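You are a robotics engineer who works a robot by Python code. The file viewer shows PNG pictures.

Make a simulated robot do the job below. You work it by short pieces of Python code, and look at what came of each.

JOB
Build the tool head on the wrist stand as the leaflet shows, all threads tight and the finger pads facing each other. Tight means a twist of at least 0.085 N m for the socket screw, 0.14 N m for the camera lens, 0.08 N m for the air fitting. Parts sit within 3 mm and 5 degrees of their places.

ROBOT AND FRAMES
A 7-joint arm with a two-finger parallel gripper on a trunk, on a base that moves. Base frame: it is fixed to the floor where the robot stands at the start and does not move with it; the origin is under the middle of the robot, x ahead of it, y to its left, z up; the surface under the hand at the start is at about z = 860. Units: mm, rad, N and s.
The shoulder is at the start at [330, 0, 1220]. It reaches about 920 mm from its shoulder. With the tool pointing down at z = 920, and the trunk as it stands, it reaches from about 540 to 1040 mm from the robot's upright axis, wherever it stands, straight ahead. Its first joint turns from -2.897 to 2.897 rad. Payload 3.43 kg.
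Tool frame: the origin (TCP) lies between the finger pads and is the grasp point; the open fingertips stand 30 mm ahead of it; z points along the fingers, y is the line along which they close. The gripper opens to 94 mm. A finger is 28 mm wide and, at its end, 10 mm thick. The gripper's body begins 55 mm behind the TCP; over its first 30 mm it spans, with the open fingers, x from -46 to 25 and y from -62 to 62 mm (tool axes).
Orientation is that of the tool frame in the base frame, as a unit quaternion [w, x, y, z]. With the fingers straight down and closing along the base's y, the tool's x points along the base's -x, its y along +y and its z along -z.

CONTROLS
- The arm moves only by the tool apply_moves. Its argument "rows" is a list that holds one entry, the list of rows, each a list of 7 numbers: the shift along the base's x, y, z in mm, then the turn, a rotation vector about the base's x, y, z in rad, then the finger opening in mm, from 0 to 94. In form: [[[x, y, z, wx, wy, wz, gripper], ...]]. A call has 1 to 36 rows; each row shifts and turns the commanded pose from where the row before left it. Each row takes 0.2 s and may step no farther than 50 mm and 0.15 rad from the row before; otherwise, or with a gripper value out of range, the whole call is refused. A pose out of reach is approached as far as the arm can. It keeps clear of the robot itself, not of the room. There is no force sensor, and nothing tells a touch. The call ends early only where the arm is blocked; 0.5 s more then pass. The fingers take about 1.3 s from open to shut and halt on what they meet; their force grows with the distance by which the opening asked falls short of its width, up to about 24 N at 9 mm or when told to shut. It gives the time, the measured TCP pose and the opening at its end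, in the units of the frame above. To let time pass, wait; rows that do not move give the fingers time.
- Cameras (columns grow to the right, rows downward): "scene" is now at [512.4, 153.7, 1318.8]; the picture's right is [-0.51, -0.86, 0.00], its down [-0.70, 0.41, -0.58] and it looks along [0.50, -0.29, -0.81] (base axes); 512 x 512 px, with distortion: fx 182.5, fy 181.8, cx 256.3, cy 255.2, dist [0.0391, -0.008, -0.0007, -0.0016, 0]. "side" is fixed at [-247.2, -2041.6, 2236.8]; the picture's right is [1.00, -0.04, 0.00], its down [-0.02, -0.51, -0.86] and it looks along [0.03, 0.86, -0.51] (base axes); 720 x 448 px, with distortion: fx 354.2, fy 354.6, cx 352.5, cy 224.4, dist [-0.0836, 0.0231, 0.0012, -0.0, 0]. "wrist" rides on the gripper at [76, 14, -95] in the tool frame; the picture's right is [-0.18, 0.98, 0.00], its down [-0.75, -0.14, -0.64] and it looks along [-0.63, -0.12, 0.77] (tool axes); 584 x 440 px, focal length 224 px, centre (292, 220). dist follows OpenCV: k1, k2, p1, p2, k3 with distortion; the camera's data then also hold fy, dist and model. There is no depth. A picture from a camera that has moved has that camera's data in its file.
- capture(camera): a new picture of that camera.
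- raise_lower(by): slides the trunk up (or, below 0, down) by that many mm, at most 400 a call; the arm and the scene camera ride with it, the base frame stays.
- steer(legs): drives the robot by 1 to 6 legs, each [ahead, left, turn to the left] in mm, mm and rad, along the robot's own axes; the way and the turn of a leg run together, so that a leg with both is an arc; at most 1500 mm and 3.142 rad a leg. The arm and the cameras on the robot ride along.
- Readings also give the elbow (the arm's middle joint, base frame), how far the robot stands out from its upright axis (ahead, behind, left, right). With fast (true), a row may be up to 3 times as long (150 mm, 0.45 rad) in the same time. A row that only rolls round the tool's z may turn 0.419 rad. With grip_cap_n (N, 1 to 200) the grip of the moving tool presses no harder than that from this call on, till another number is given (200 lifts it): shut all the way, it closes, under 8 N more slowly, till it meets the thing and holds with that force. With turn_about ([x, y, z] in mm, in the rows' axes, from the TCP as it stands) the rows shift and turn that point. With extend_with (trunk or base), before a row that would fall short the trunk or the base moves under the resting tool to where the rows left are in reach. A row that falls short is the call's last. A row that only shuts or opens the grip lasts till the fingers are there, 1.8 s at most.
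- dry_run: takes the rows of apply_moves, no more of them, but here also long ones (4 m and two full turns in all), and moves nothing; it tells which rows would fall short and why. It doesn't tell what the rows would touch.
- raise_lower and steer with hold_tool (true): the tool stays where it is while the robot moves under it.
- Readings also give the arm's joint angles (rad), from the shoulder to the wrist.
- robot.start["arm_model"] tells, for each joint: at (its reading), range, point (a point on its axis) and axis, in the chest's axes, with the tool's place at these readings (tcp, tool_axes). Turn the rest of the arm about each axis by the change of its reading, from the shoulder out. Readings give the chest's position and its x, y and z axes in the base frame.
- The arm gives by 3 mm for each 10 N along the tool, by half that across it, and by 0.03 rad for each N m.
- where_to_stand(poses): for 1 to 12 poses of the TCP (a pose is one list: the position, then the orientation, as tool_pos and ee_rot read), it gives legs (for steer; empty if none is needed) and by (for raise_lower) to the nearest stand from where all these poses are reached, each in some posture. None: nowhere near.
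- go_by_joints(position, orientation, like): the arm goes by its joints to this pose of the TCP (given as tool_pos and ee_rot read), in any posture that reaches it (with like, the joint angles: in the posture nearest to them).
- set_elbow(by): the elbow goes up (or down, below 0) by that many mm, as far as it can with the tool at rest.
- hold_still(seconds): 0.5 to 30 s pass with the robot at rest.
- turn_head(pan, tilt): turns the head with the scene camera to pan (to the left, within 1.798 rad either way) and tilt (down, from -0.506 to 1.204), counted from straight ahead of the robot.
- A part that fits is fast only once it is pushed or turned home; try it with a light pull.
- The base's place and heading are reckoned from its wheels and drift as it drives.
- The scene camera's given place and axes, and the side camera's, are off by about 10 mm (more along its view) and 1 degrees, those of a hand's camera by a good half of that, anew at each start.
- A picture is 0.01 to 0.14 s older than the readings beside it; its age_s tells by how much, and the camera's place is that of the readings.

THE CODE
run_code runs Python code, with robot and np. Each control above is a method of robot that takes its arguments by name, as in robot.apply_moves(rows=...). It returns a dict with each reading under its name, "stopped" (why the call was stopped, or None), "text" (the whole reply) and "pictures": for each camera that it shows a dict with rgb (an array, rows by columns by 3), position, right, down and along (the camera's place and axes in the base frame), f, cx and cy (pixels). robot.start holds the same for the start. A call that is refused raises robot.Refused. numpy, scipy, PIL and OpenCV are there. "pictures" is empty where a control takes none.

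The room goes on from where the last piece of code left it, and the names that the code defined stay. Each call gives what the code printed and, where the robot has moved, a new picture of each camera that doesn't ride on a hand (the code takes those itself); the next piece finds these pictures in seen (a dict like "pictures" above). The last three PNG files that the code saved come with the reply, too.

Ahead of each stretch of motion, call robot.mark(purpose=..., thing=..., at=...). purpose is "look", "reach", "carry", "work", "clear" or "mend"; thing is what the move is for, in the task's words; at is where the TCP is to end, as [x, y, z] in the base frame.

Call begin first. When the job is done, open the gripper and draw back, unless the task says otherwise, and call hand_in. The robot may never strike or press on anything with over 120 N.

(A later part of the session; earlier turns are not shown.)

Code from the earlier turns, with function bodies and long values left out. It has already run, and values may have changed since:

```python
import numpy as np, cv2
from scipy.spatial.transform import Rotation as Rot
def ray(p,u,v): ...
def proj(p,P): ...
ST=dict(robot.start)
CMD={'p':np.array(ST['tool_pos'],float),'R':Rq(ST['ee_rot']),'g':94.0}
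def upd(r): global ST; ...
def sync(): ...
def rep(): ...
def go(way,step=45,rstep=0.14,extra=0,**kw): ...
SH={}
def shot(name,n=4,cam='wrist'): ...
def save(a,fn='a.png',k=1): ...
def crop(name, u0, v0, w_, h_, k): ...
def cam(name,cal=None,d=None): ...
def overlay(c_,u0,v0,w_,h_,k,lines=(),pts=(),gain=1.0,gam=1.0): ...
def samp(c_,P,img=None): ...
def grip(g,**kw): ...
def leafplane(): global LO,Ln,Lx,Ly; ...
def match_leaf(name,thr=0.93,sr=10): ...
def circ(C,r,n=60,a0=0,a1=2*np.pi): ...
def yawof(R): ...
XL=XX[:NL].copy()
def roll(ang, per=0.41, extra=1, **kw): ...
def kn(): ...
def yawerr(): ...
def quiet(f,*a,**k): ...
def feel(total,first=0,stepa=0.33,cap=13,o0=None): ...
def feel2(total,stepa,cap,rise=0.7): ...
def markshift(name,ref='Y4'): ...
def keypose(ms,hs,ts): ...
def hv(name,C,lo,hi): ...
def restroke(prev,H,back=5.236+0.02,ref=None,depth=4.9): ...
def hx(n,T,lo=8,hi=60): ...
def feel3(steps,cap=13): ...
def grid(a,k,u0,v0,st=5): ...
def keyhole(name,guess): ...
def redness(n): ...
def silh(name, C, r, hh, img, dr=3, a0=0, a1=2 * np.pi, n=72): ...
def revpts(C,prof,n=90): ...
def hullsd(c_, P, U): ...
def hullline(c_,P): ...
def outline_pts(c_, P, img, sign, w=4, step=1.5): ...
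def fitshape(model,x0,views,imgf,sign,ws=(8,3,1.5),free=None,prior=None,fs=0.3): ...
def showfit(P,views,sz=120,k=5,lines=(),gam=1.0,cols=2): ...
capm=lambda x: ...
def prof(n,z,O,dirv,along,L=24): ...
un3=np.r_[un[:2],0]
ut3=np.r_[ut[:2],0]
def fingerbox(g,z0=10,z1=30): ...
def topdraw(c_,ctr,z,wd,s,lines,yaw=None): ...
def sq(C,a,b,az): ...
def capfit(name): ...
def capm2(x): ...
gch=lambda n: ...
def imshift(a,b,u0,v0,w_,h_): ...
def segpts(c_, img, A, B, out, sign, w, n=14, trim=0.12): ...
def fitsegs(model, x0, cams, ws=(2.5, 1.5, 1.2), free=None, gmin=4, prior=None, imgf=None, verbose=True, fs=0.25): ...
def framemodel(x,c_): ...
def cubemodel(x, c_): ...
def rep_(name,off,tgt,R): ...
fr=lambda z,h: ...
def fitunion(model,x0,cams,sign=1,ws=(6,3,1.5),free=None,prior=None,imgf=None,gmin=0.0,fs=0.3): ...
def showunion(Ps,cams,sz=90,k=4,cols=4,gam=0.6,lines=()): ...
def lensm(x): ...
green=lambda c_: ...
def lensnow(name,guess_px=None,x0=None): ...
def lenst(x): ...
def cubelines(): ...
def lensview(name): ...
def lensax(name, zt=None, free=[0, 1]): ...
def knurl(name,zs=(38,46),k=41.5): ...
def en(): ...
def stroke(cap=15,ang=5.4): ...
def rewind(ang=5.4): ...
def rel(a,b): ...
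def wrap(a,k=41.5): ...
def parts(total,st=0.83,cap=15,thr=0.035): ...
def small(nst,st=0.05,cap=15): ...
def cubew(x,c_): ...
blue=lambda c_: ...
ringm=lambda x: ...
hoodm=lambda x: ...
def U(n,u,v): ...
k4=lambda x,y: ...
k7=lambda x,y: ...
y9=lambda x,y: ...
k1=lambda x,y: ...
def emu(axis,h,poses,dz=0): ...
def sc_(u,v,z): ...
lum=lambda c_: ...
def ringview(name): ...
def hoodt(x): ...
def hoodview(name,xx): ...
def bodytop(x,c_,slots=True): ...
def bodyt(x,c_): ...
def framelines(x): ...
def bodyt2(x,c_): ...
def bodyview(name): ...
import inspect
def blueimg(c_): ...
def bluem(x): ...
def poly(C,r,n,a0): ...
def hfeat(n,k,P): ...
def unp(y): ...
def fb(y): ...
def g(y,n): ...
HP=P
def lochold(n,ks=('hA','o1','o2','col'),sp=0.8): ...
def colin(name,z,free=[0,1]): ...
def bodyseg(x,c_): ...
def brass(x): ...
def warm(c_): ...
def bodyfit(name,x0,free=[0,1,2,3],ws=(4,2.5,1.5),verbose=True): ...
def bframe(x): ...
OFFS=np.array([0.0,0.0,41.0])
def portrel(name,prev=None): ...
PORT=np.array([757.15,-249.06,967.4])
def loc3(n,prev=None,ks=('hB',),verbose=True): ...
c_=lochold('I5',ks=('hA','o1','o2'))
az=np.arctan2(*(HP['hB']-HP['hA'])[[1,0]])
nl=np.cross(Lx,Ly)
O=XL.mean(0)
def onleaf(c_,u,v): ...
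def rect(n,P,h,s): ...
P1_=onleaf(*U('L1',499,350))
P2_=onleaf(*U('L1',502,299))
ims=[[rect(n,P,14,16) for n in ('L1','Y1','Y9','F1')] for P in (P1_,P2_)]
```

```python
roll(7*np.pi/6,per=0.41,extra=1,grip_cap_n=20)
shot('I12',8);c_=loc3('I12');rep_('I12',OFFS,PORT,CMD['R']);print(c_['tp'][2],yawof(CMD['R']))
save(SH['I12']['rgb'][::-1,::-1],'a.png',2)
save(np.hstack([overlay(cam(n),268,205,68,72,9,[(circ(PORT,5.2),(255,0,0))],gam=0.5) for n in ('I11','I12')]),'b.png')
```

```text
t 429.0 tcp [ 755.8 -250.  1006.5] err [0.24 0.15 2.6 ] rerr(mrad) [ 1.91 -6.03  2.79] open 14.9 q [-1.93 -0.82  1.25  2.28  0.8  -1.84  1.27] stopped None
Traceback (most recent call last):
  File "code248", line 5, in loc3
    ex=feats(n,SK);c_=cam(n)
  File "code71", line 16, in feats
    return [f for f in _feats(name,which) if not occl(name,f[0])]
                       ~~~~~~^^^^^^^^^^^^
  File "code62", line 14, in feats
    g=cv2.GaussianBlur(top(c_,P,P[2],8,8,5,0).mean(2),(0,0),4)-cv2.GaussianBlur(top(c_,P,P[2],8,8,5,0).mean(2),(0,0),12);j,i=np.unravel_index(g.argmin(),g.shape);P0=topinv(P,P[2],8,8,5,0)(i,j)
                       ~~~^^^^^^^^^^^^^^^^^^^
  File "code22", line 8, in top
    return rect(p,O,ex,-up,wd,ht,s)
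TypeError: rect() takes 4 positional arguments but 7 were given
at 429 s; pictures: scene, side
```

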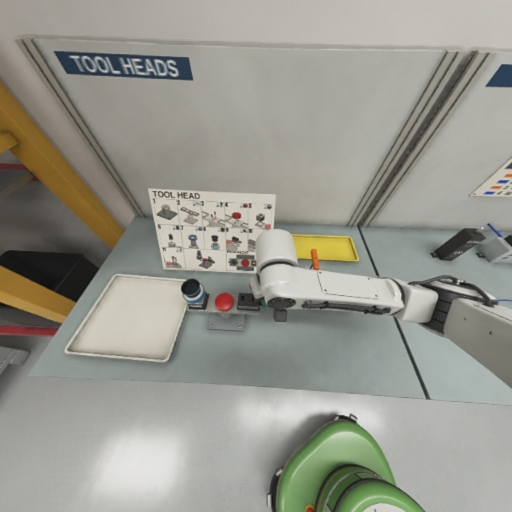

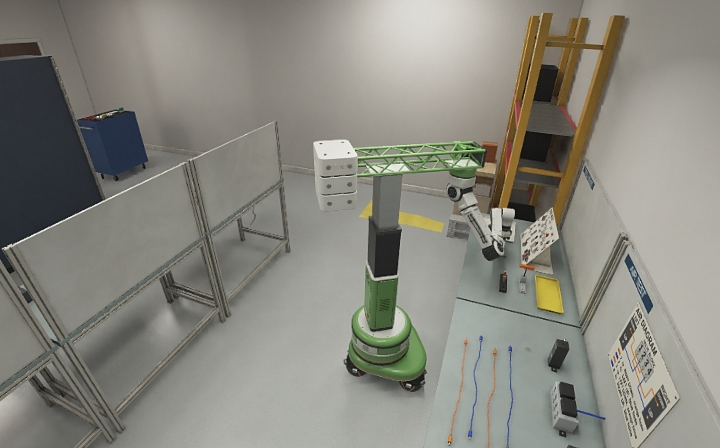

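```python
lrect=rect
def rect(p,O,ex,ey,wd,ht,s):
    xs,ys=np.meshgrid((np.arange(int(wd*s))+.5)/s,(np.arange(int(ht*s))+.5)/s)
    P=O+xs.reshape(-1,1)*ex+ys.reshape(-1,1)*ey
    uv=proj(p,P).astype(np.float32).reshape(xs.shape+(2,))
    return cv2.remap(np.asarray(p['rgb'],np.float32),uv[...,0],uv[...,1],cv2.INTER_CUBIC)
c_=loc3('I12');rep_('I12',OFFS,PORT,CMD['R']);print(c_['tp'][2],yawof(CMD['R']))
save(SH['I12']['rgb'][::-1,::-1],'a.png',2)
save(np.hstack([overlay(cam(n),268,205,68,72,9,[(circ(PORT,5.2),(255,0,0))],gam=0.5) for n in ('I11','I12')]),'b.png')
```

```text
['sFL', 'sFR', 'hB'] I12 n 40 d [ 0.75  0.85 -0.33  1.69 -0.84  7.72] sd [0.12 0.15 0.17] med 0.09 extra [0.1  0.38 0.34]
d [ 0.27 -0.19 -1.7 ] n,t 0.32 -0.07 rot mrad [ 2.2 -5.7 11.1] zerr 2.8
1006.7034380881641 -0.028790204786390484
at 429 s; pictures: a.png, b.png
```

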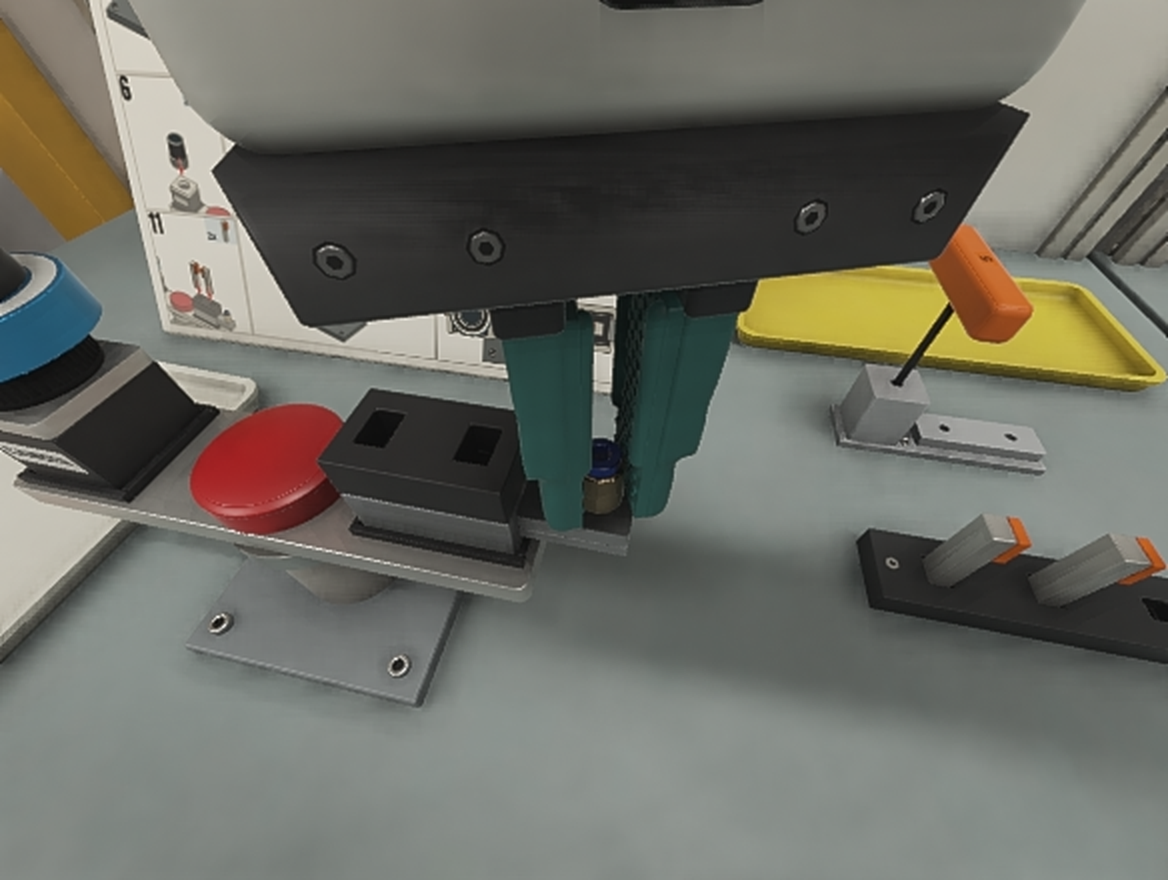

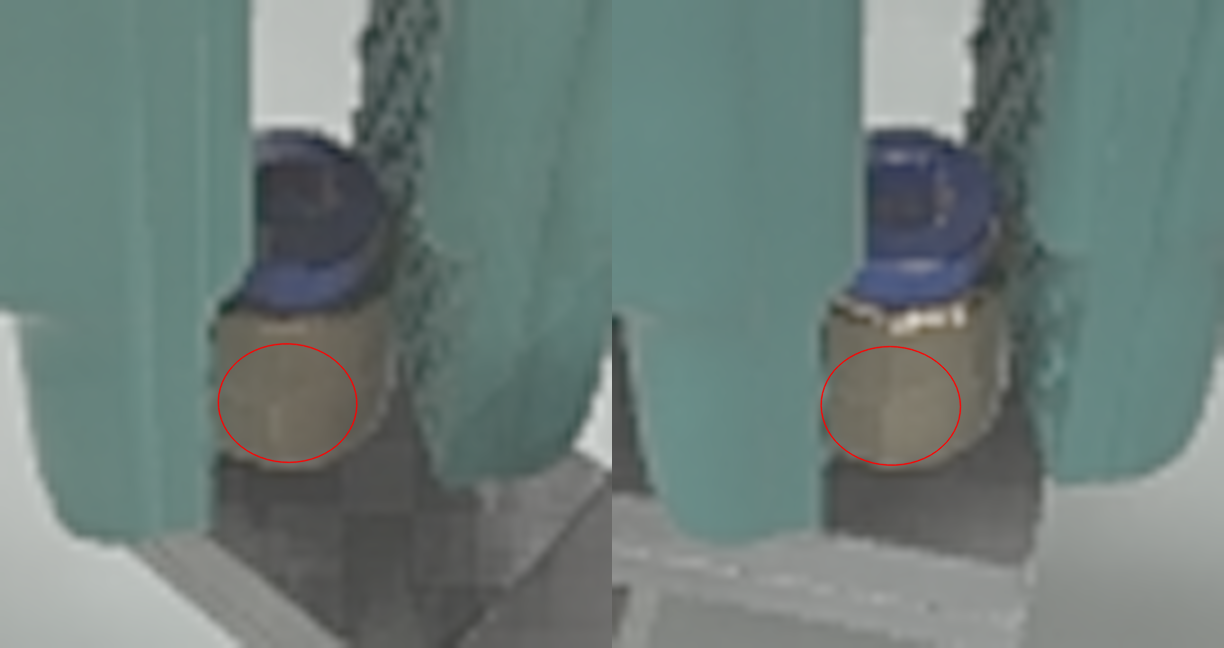

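```python
roll(3*np.pi/6,per=0.41,extra=1,grip_cap_n=20)
shot('I13',6);c_=loc3('I13');rep_('I13',OFFS,PORT,CMD['R']);print(c_['tp'][2],yawof(CMD['R']))
go([(CMD['p']+[0,0,0.7],CMD['R'],0)],grip_cap_n=20) if False else None
grip(21.5)
shot('I14',6);c_=loc3('I14','I13');rep_('I14',OFFS,PORT,CMD['R']);print(c_['tp'][2])
save(SH['I14']['rgb'][::-1,::-1],'a.png',2)
save(np.hstack([overlay(cam(n),268,205,68,72,9,[(circ(PORT,5.2),(255,0,0))],gam=0.5) for n in ('I13','I14')]),'b.png')
```

```text
t 430.2 tcp [ 755.5 -249.8 1006.1] err [-0.06  0.35  2.2 ] rerr(mrad) [-5.78 -8.4   8.99] open 14.9 q [-1.9  -0.72  1.29  2.27  0.73 -1.92  2.76] stopped None
['sFR', 'hB'] I13 n 19 d [ 0.47  0.37 -0.29 -0.55 -0.24 18.94] sd [0.26 0.22 0.26] med 0.08 extra [0.15 0.79]
d [ 0.45  0.04 -2.34] n,t 0.4 0.21 rot mrad [ -6.6 -11.3  27.7] zerr 2.16
1006.0574548979572 -1.5995865315812867
t 431.0 tcp [ 754.8 -248.8 1004.2] err [-0.76  1.35  0.3 ] rerr(mrad) [-2.87 -2.79  0.5 ] open 21.3 q [-1.9  -0.72  1.29  2.27  0.73 -1.92  2.77] stopped None
['sFR', 'hB'] I14 n 18 d [ 0.19  0.36  1.08 -0.77  0.72  3.37] sd [0.26 0.22 0.26] med 0.09 extra [0.03 0.36]
d [-1.45  0.63 -3.42] n,t -1.58 0.0 rot mrad [-2.9 -2.1  2.8] zerr 1.08
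1004.9841374467743
at 431 s; pictures: scene, side, a.png, b.png
```

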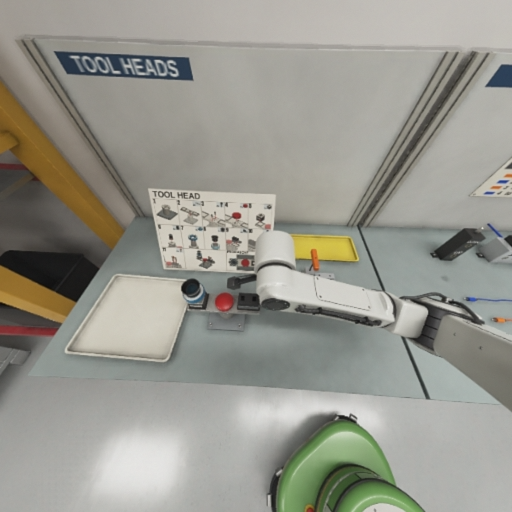

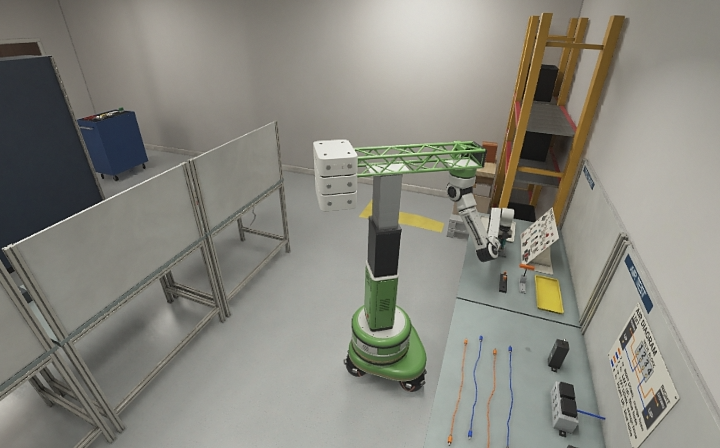

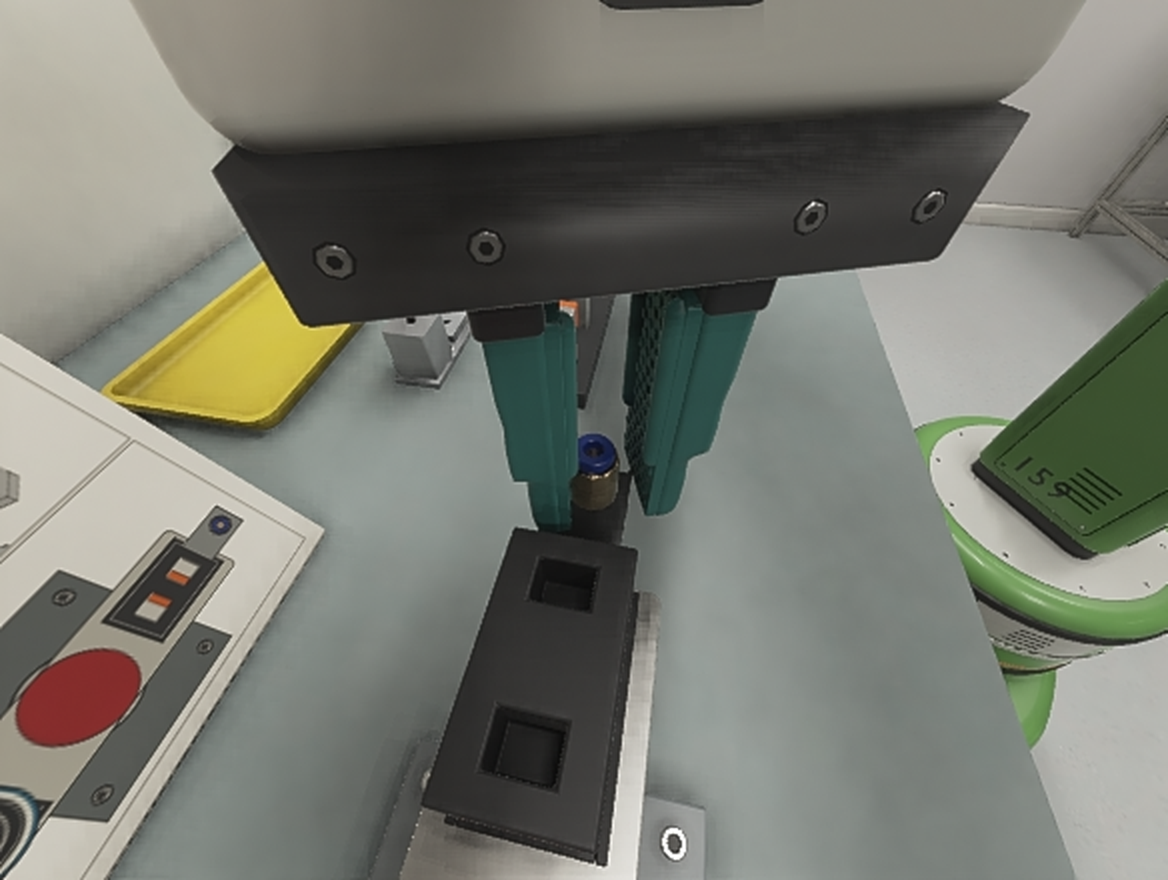

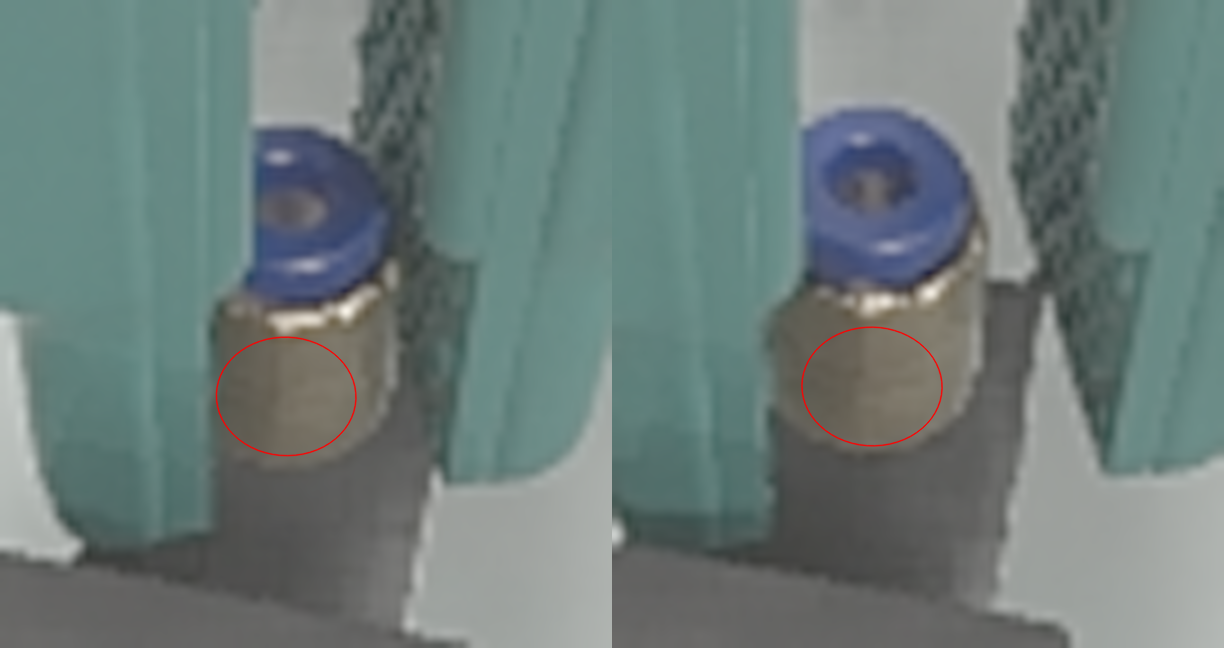

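```python
FAX=PORT+0.35*un3+0.05*ut3
def wind(ang,shift=(0,0,0),per=0.41,extra=2,**kw):
    # first row shifts and turns a little, the rest only roll; ang>0 = clockwise
    z=CMD['R'][:,2];sh=np.array(shift,float);rows=[];rest=ang;g=CMD['g']
    if np.linalg.norm(sh)>0:
        a=np.sign(ang)*min(0.14,abs(ang));rows.append([*map(float,sh),*map(float,z*a),g]);rest-=a
    if abs(rest)>1e-6:
        n=int(np.ceil(abs(rest)/per-1e-9));rows+=[[0,0,0,*map(float,z*rest/n),g]]*n
    rows+=[[0,0,0,0,0,0,g]]*extra
    r=upd(robot.apply_moves(rows=[rows],**kw))
    if r['stopped']: print('STOPPED',r['text']);sync()
    else: CMD['R']=Rot.from_rotvec(z*ang).as_matrix()@CMD['R'];CMD['p']=CMD['p']+sh
    rep();return r
def colz(name,z0):
    # collar top height, with the collar on the port's axis; and the hand's offset
    c_=cam(name);x=quiet(fitunion,bluem,[FAX[0],FAX[1],5.99,z0-3.45,z0],{name:c_},sign=-1,imgf=blueimg,ws=(3,2,1.5),free=[0,1])
    C=np.r_[x[:2],z0];D=C-c_['position'];h=D[:2]/D[2];dz=((FAX[:2]-C[:2])@h)/(h@h);C2=C+D/D[2]*dz
    t=c_['tR'].T@(C2-c_['tp']);off=c_['tp']+c_['tR']@[0,0,25]-C2
    print(name,'collar top',C2[2].round(2),'side miss',np.linalg.norm(C2[:2]-FAX[:2]).round(2),'in tool',t.round(2),'hand off n,t',(off@un3).round(2),(off@ut3).round(2),'tcp z',c_['tp'][2].round(2));return C2[2],off
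z1,off=colz('I14',991.6)
wind(-11*np.pi/6,shift=1.5*un3+[0,0,0.3])
shot('I15',8);c_=loc3('I15','I7');z1,off=colz('I15',991.6)
save(np.hstack([overlay(cam(n),268,205,68,72,9,[(circ(PORT,5.2),(255,0,0))],gam=0.5) for n in ('I14','I15')]),'b.png')
```

```text
I14 collar top 991.8 side miss 0.31 in tool [-0.69  1.57 13.19] hand off n,t -1.68 0.03 tcp z 1004.98
t 434.5 tcp [ 756.7 -248.7 1005. ] err [-0.24  2.04  0.8 ] rerr(mrad) [-11.25  -8.57   8.22] open 21.3 q [-1.99 -1.03  1.16  2.29  0.9  -1.66 -2.77] stopped None
['sBR', 'hB'] I15 n 6 d [ 0.45 -0.13  0.06  1.33 -3.23  0.38] sd [0.23 0.3  0.32] med 0.1 extra [0.04 0.32]
I15 collar top 992.26 side miss 0.36 in tool [ 0.38 -0.44 13.35] hand off n,t 0.51 -0.47 tcp z 1005.61
at 435 s; pictures: scene, side, b.png
```

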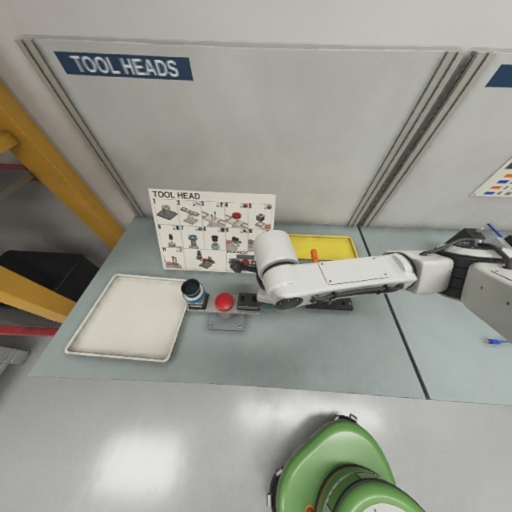

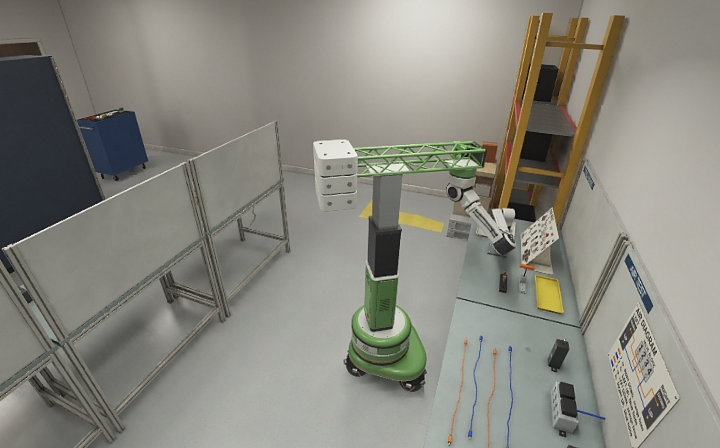

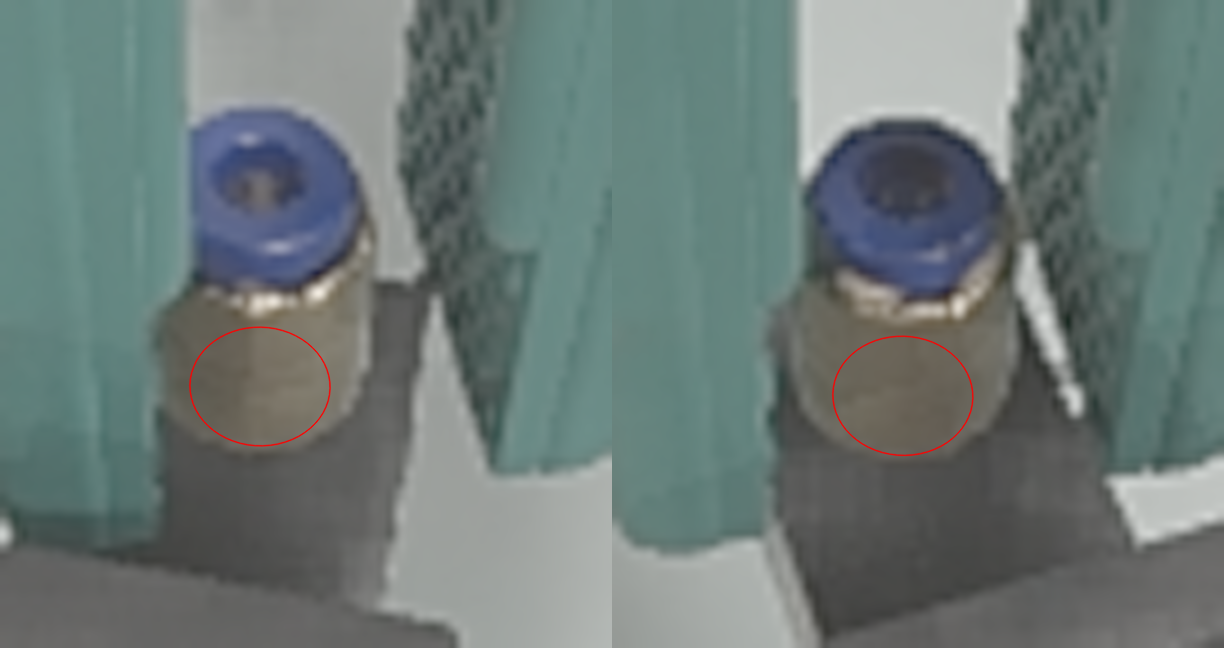

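```python
def ftcrop(ns,k=11): return np.hstack([255*(np.clip((crop(n,283,212,38,50,k)-15)*1.7,0,255)/255)**0.6 for n in ns])
grip(0,grip_cap_n=18);shot('I16',6)
wind(11*np.pi/6,shift=[0,0,-0.9],grip_cap_n=18)
shot('I17',6);c_=loc3('I17','I14');print('tcp z',c_['tp'][2].round(2),'yaw err',(1000*Rot.from_matrix(c_['tR']@CMD['R'].T).as_rotvec()).round(1))
grip(21.5);shot('I18',6);c_=loc3('I18','I14');z2,off=colz('I18',990.6)
save(ftcrop(['I15','I16','I17','I18']),'b.png')
```

```text
t 436.0 tcp [ 757.  -248.8 1004.7] err [0.06 1.94 0.5 ] rerr(mrad) [-6.78 -8.37 -0.71] open 14.6 q [-1.99 -1.03  1.16  2.29  0.9  -1.66 -2.77] stopped None
t 439.5 tcp [ 756.1 -249.6 1003.8] err [-0.84  1.14  0.5 ] rerr(mrad) [ 2.79 -2.87  0.5 ] open 14.6 q [-1.9  -0.71  1.29  2.26  0.73 -1.92  2.76] stopped None
['sFR', 'hB'] I17 n 18 d [ 0.9   0.39  0.44  0.82 -2.75  4.75] sd [0.26 0.22 0.25] med 0.1 extra [0.07 1.09]
tcp z 1004.06 yaw err [ 2.6 -4.2  4.4]
t 440.9 tcp [ 756.4 -249.7 1004.1] err [-0.54  1.04  0.8 ] rerr(mrad) [ 2.79 -2.87  0.5 ] open 21.8 q [-1.9  -0.71  1.29  2.26  0.73 -1.92  2.76] stopped None
['sFR', 'hB'] I18 n 18 d [ 0.81 -0.1   0.92  0.21 -1.18  3.37] sd [0.26 0.22 0.25] med 0.09 extra [0.03 0.51]
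I18 collar top 990.72 side miss 0.19 in tool [ 0.42 -0.36 14.13] hand off n,t 0.51 -0.23 tcp z 1004.86
at 441 s; pictures: scene, side, b.png
```

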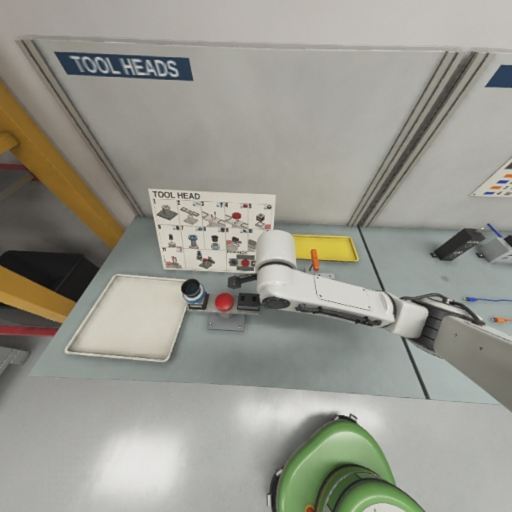

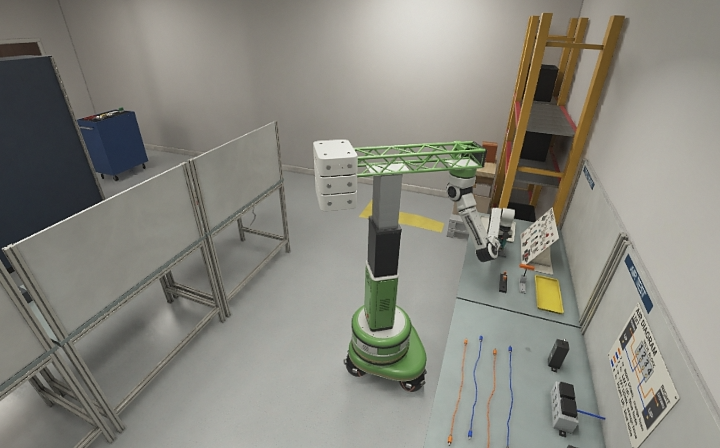

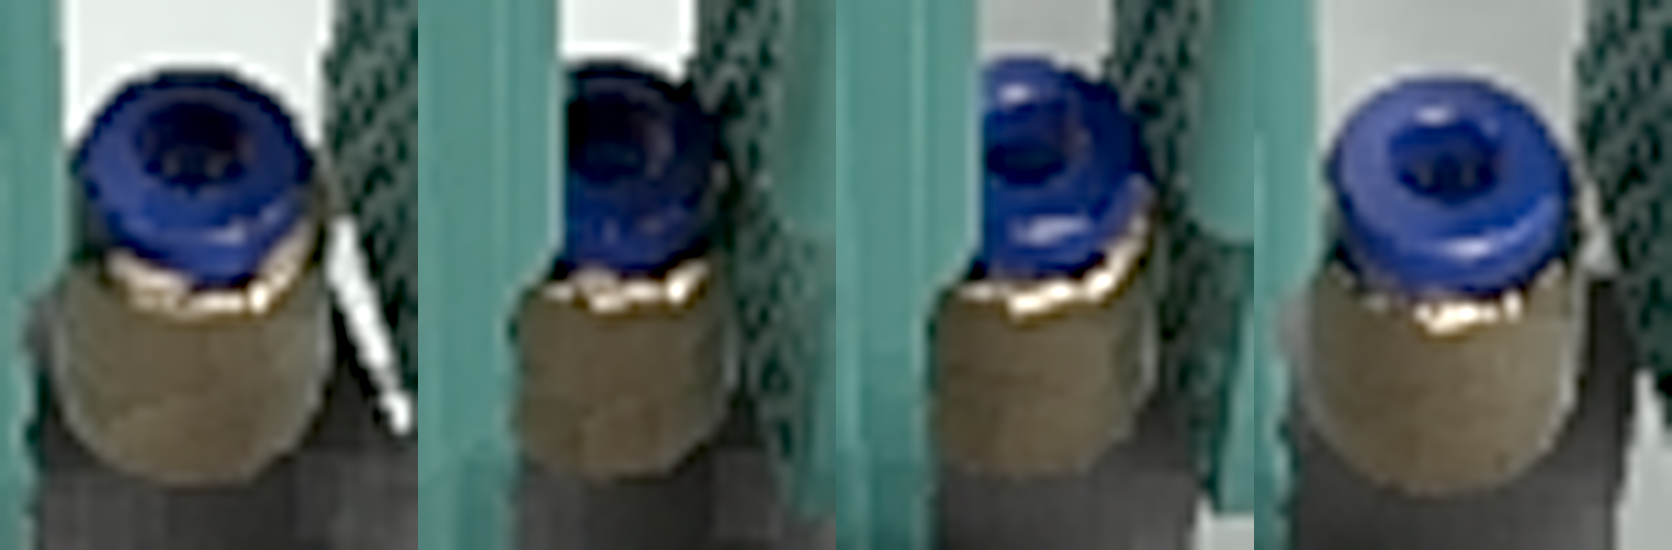

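```python
wind(-11*np.pi/6,shift=-0.3*un3+0.3*ut3+[0,0,-0.5])
shot('I19',6);c_=loc3('I19','I15');z_,off=colz('I19',990.7)
if np.linalg.norm(off[:2])<1.1:
    grip(0,grip_cap_n=18);shot('I20',6)
    wind(11*np.pi/6,shift=[0,0,-1.2],grip_cap_n=18)
    shot('I21',6);c_=loc3('I21','I18');print('tcp z',c_['tp'][2].round(2),'yaw err',(1000*Rot.from_matrix(c_['tR']@CMD['R'].T).as_rotvec()).round(1))
    grip(21.5);shot('I22',6);c_=loc3('I22','I18');z3,off=colz('I22',989.6)
    save(ftcrop(['I19','I20','I21','I22']),'b.png')
```

```text
t 444.4 tcp [ 756.2 -249.4 1003.4] err [-0.59  0.95  0.6 ] rerr(mrad) [-5.24 -2.93  8.22] open 21.8 q [-1.99 -1.03  1.16  2.28  0.91 -1.65 -2.77] stopped None
['sBR', 'hB'] I19 n 6 d [ 0.01  0.45  0.61  1.59 -3.33  1.68] sd [0.23 0.29 0.32] med 0.1 extra [0.05 0.34]
I19 collar top 991.17 side miss 0.15 in tool [-0.    0.13 12.92] hand off n,t -0.06 0.0 tcp z 1004.09
t 445.9 tcp [ 756.7 -249.6 1003.1] err [-0.09  0.75  0.3 ] rerr(mrad) [-5.24 -2.92 -1.69] open 14.6 q [-1.99 -1.03  1.16  2.28  0.9  -1.65 -2.77] stopped None
t 449.4 tcp [ 757.6 -249.9 1002.6] err [0.81 0.45 1.  ] rerr(mrad) [-0.04 -2.83  1.94] open 14.6 q [-1.9  -0.71  1.29  2.26  0.72 -1.92  2.75] stopped None
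['sFR', 'hB'] I21 n 18 d [ 0.4   1.38 -0.51  0.87  1.59  5.17] sd [0.26 0.22 0.26] med 0.09 extra [0.05 1.05]
tcp z 1002.64 yaw err [-1.2 -2.6  8.9]
t 450.4 tcp [ 757.  -248.8 1002.9] err [0.21 1.55 1.3 ] rerr(mrad) [-1.48 -4.22  0.5 ] open 21.8 q [-1.9  -0.71  1.29  2.26  0.72 -1.92  2.76] stopped None
['sFR', 'hB'] I22 n 18 d [ 1.33  0.15  0.26  0.19 -0.3   3.07] sd [0.26 0.22 0.25] med 0.09 extra [0.02 1.28]
I22 collar top 989.86 side miss 0.01 in tool [-0.03 -0.59 13.52] hand off n,t 0.58 0.25 tcp z 1003.38
at 450 s; pictures: scene, side, b.png
```

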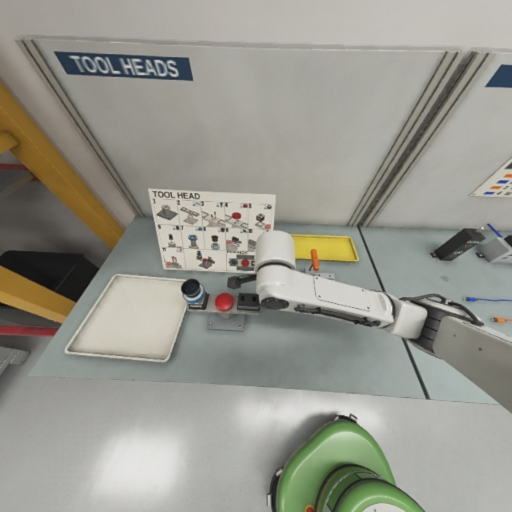

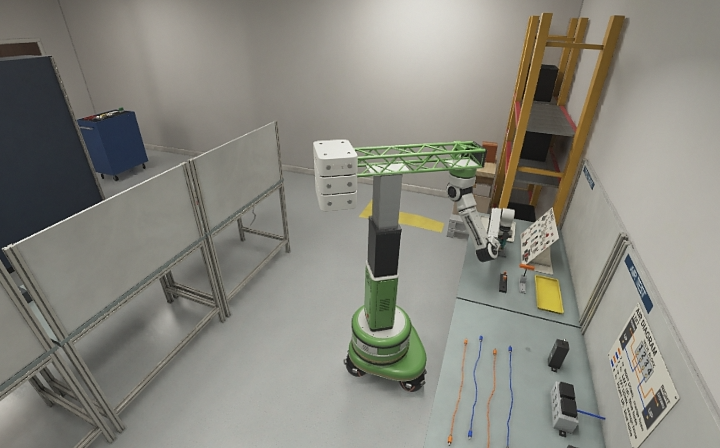

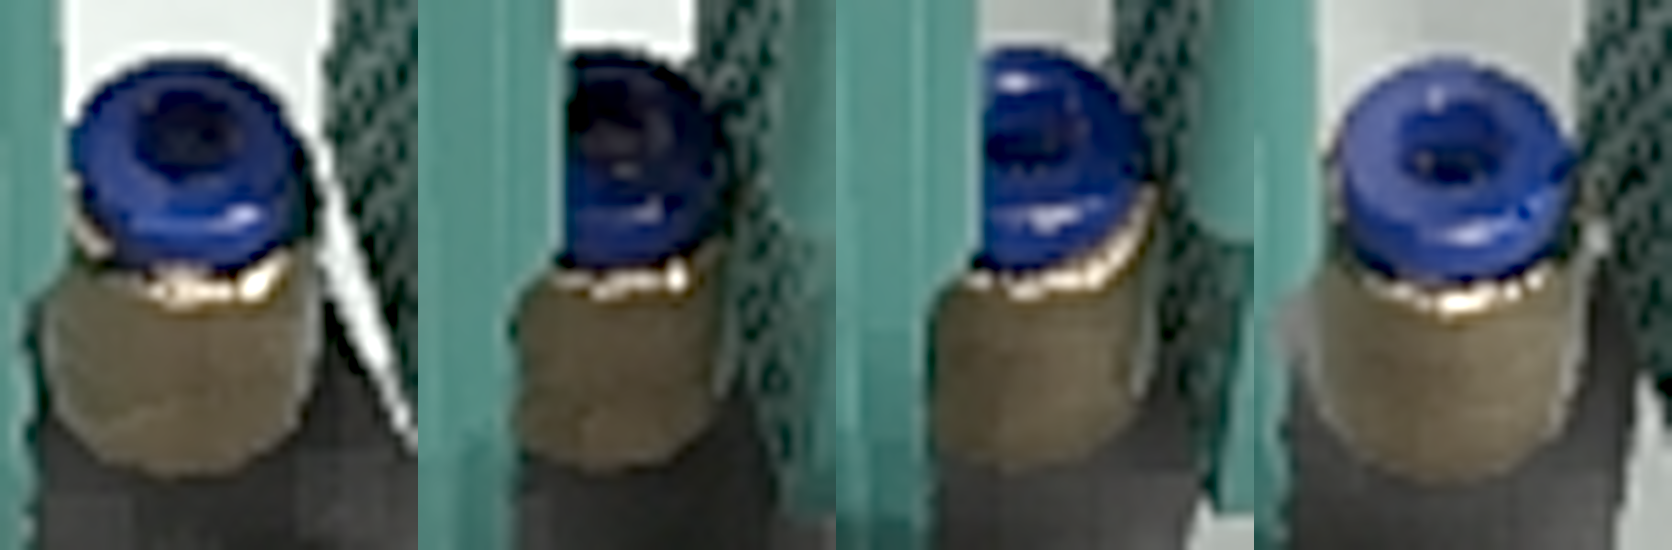

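```python
wind(-11*np.pi/6)
shot('I23',6);c_=loc3('I23','I19');z_,off=colz('I23',989.9)
if np.linalg.norm(off[:2])<1.1:
    grip(0,grip_cap_n=18);shot('I24',6)
    wind(11*np.pi/6,shift=[0,0,-1.1],grip_cap_n=18)
    shot('I25',6);c_=loc3('I25','I22');print('tcp z',c_['tp'][2].round(2),'yaw err',(1000*Rot.from_matrix(c_['tR']@CMD['R'].T).as_rotvec()).round(1))
    grip(21.5);shot('I26',6);c_=loc3('I26','I22');z4,off=colz('I26',989.0)
    save(ftcrop(['I23','I24','I25','I26']),'b.png')
```

```text
t 453.8 tcp [ 756.8 -249.6 1004.4] err [0.01 0.75 2.8 ] rerr(mrad) [-5.04 -7.39  8.22] open 21.8 q [-1.99 -1.03  1.16  2.28  0.9  -1.65 -2.77] stopped None
['sBR', 'hB'] I23 n 6 d [ 0.42  0.21  0.3   0.87 -2.03 -0.88] sd [0.23 0.3  0.32] med 0.08 extra [0.01 0.16]
I23 collar top 990.73 side miss 0.23 in tool [ 0.37 -0.32 13.1 ] hand off n,t 0.38 -0.42 tcp z 1003.83
t 455.4 tcp [ 756.6 -250.2 1001.9] err [-0.19  0.15  0.3 ] rerr(mrad) [-7.76 -6.62  1.03] open 14.6 q [-1.99 -1.03  1.16  2.28  0.9  -1.65 -2.77] stopped None
t 458.9 tcp [ 756.7 -250.8 1002.4] err [-0.09 -0.45  1.9 ] rerr(mrad) [-4.34 -7.01  3.33] open 14.6 q [-1.91 -0.76  1.26  2.26  0.75 -1.88  2.79] stopped None
['sFR', 'hB'] I25 n 18 d [0.17 1.34 0.44 1.39 1.79 9.54] sd [0.26 0.22 0.26] med 0.12 extra [0.07 1.19]
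tcp z 1002.22 yaw err [-3.8 -6.4 12.1]
t 459.7 tcp [ 756.6 -250.2 1000.1] err [-0.19  0.15 -0.4 ] rerr(mrad) [-4.34 -7.01  3.33] open 21.6 q [-1.91 -0.76  1.26  2.26  0.75 -1.88  2.79] stopped None
['sFR', 'hB'] I26 n 18 d [-0.29  0.8   0.35 -0.33  1.76  0.76] sd [0.25 0.21 0.25] med 0.1 extra [0.02 0.26]
I26 collar top 989.14 side miss 0.02 in tool [ 0.12  0.64 11.66] hand off n,t -0.48 -0.34 tcp z 1000.79
at 460 s; pictures: scene, side, b.png
```

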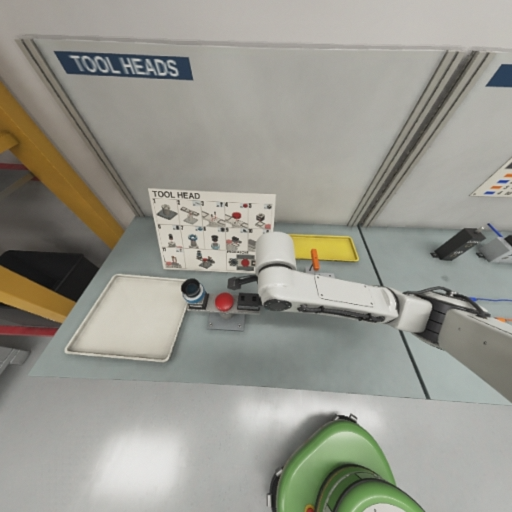

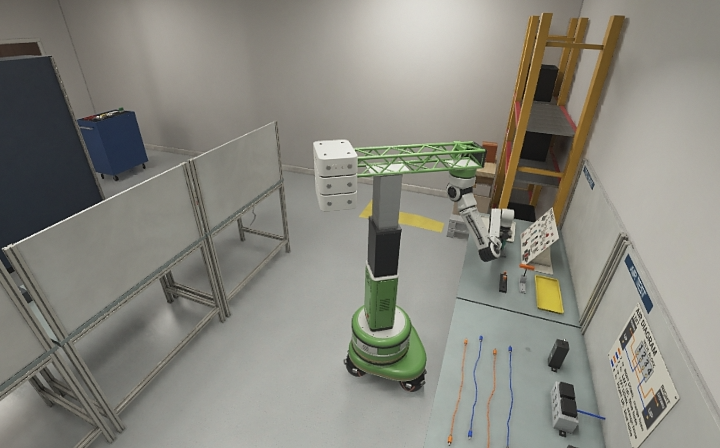

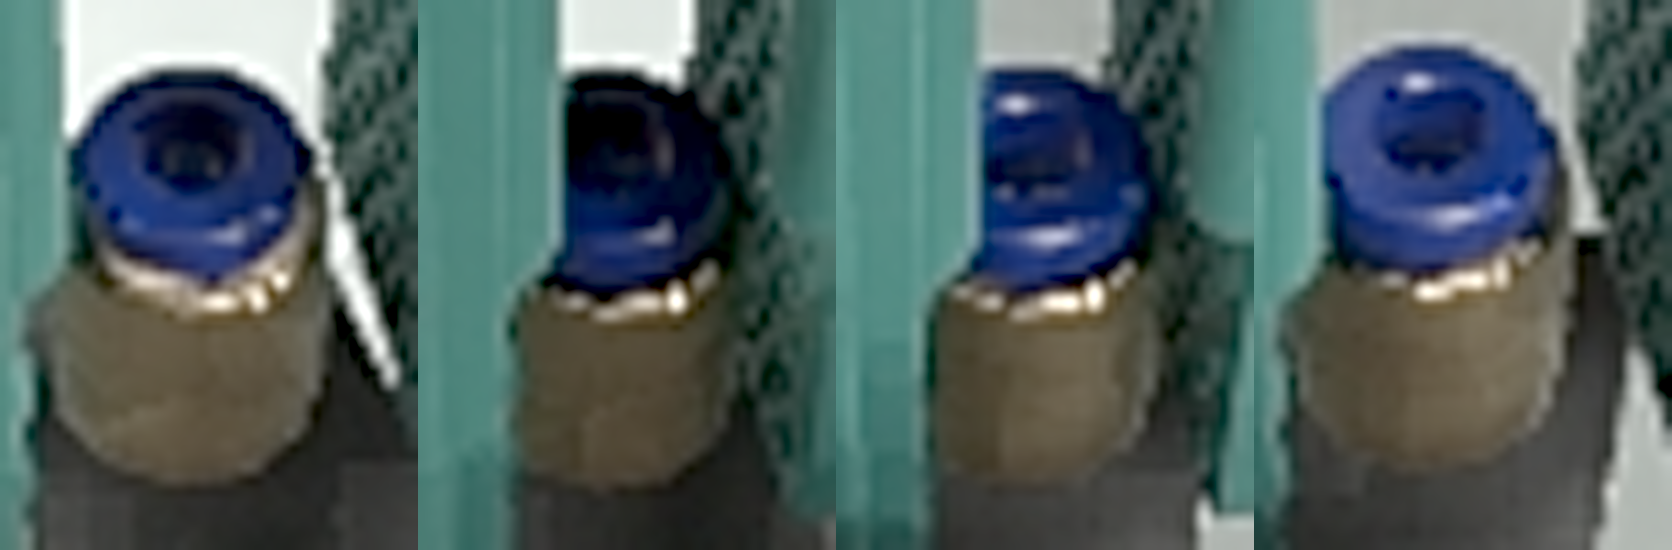

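```python
wind(-11*np.pi/6,shift=0.2*ut3+[0,0,1.8])
shot('I27',6);c_=loc3('I27','I23');z_,off=colz('I27',989.2)
NS=['I27'];ic=[27]
def inx(): ic[0]+=1;return 'I%d'%ic[0]
done=0
if np.linalg.norm(off[:2])<1.1:
    grip(0,grip_cap_n=18);n=inx();shot(n,6);NS.append(n);o0=ST['opening']
    for i in range(2):
        wind(1.31,shift=[0,0,-0.6] if i==0 else [0,0,0],grip_cap_n=18);done+=1.31;n=inx();shot(n,6);NS.append(n)
        print(n,done,'open',ST['opening'],'yawerr',round(yawerr(),1))
        if abs(ST['opening']-o0)>0.25 or yawerr()>11: break
    save(ftcrop(NS),'b.png')
```

```text
t 463.6 tcp [ 756.6 -251.  1003.5] err [-0.26 -0.84  1.2 ] rerr(mrad) [-2.31 -8.17  3.76] open 21.6 q [-1.99 -1.02  1.16  2.28  0.9  -1.66 -2.78] stopped None
['sBR', 'hB'] I27 n 6 d [-0.11  0.56 -0.05  1.13 -1.04  3.21] sd [0.23 0.29 0.32] med 0.1 extra [0.05 0.29]
I27 collar top 988.95 side miss 0.27 in tool [ 0.73 -0.31 13.87] hand off n,t 0.32 -0.77 tcp z 1002.82
t 464.6 tcp [ 756.5 -250.7 1003.2] err [-0.36 -0.54  0.9 ] rerr(mrad) [-3.29 -6.42  3.76] open 14.5 q [-1.99 -1.02  1.16  2.28  0.9  -1.66 -2.78] stopped None
t 465.9 tcp [ 755.9 -249.7 1002.6] err [-0.96  0.46  0.9 ] rerr(mrad) [-3.67  2.56  6.67] open 14.4 q [-1.94 -0.86  1.23  2.27  0.83 -1.8  -1.58] stopped None
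I29 1.31 open 14.4 yawerr 6.7
t 467.2 tcp [ 756.9 -251.  1002.4] err [ 0.04 -0.84  0.7 ] rerr(mrad) [0.09 5.66 2.51] open 14.5 q [-1.93 -0.83  1.24  2.26  0.81 -1.83 -0.3 ] stopped None
I30 2.62 open 14.5 yawerr 2.5
at 467 s; pictures: scene, side, b.png
```

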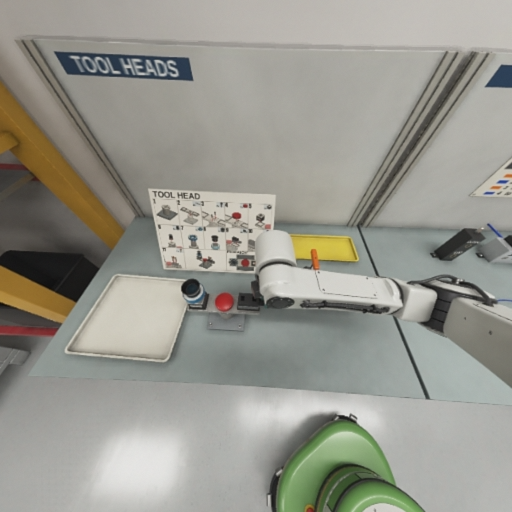

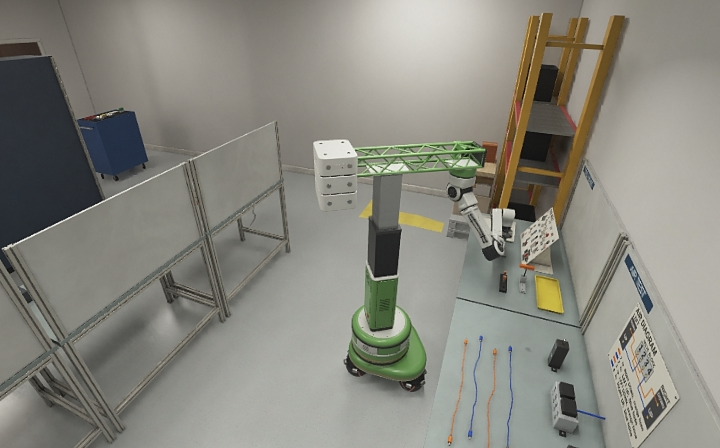

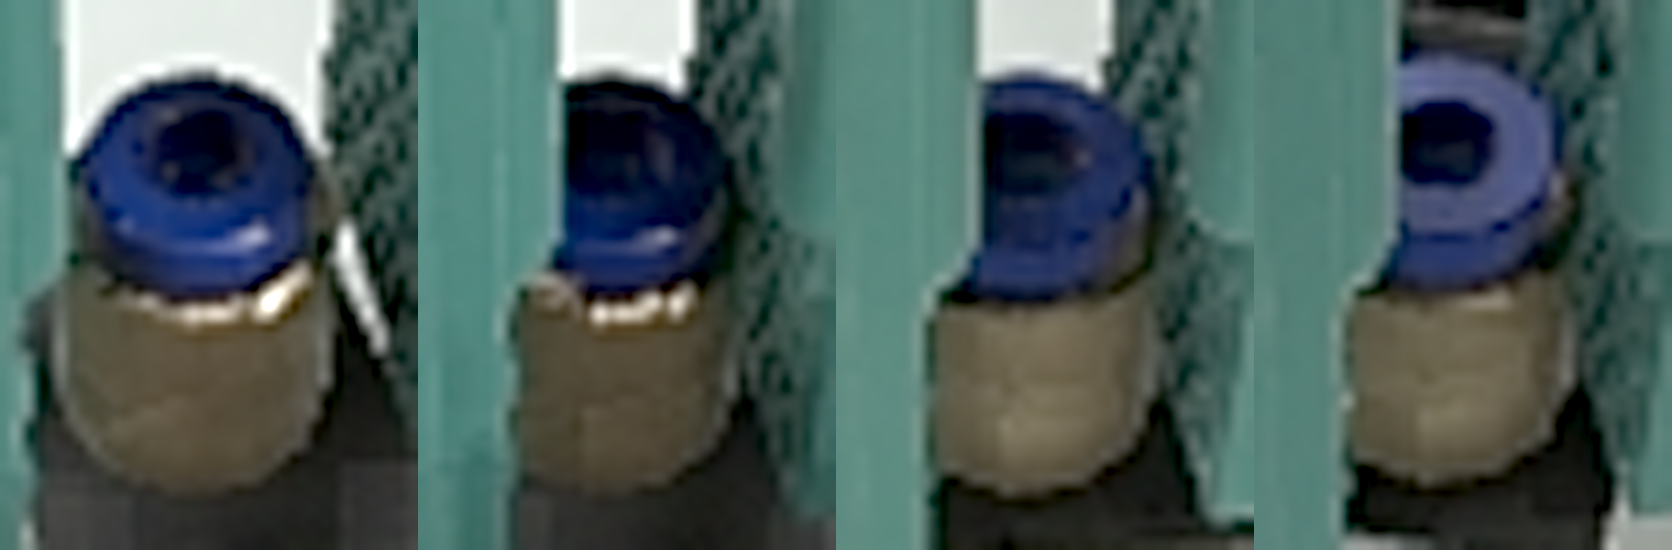

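```python
NS=NS[-1:]
for i in range(2):
    wind(1.31,shift=[0,0,-0.5] if i==0 else [0,0,0],grip_cap_n=18);done+=1.31;n=inx();shot(n,6);NS.append(n)
    c_=loc3(n);print(n,done,'open',ST['opening'],'yawerr',round(yawerr(),1),'tcp z',c_['tp'][2].round(2),(1000*Rot.from_matrix(c_['tR']@CMD['R'].T).as_rotvec()).round(1))
    if abs(ST['opening']-o0)>0.25 or yawerr()>11: break
save(ftcrop(NS),'b.png')
```

```text
t 468.5 tcp [ 756.8 -250.8 1001.9] err [-0.06 -0.64  0.7 ] rerr(mrad) [5.5  4.66 0.59] open 14.7 q [-1.93 -0.86  1.23  2.27  0.83 -1.8   1.03] stopped None
['sFL', 'sFR', 'hB'] I31 n 0 d [ 0.27  1.19  0.13 -1.34  0.56  8.94] sd [0.3  0.29 0.17] med 0.17 extra [0.22 0.17 0.07]
I31 3.93 open 14.7 yawerr 0.6 tcp z 1001.98 [ 4.2  4.7 11.5]
t 469.8 tcp [ 756.9 -250.9 1001.9] err [ 0.04 -0.74  0.7 ] rerr(mrad) [ 0.69 -2.74  4.99] open 14.9 q [-1.92 -0.82  1.24  2.27  0.79 -1.83  2.32] stopped None
['sFR', 'hB'] I32 n 35 d [0.33 1.69 0.21 2.81 1.41 7.26] sd [0.22 0.19 0.31] med 0.06 extra [0.04 1.36]
I32 5.24 open 14.9 yawerr 5.0 tcp z 1002.11 [ 2.2 -0.6 10.9]
at 470 s; pictures: scene, side, b.png
```

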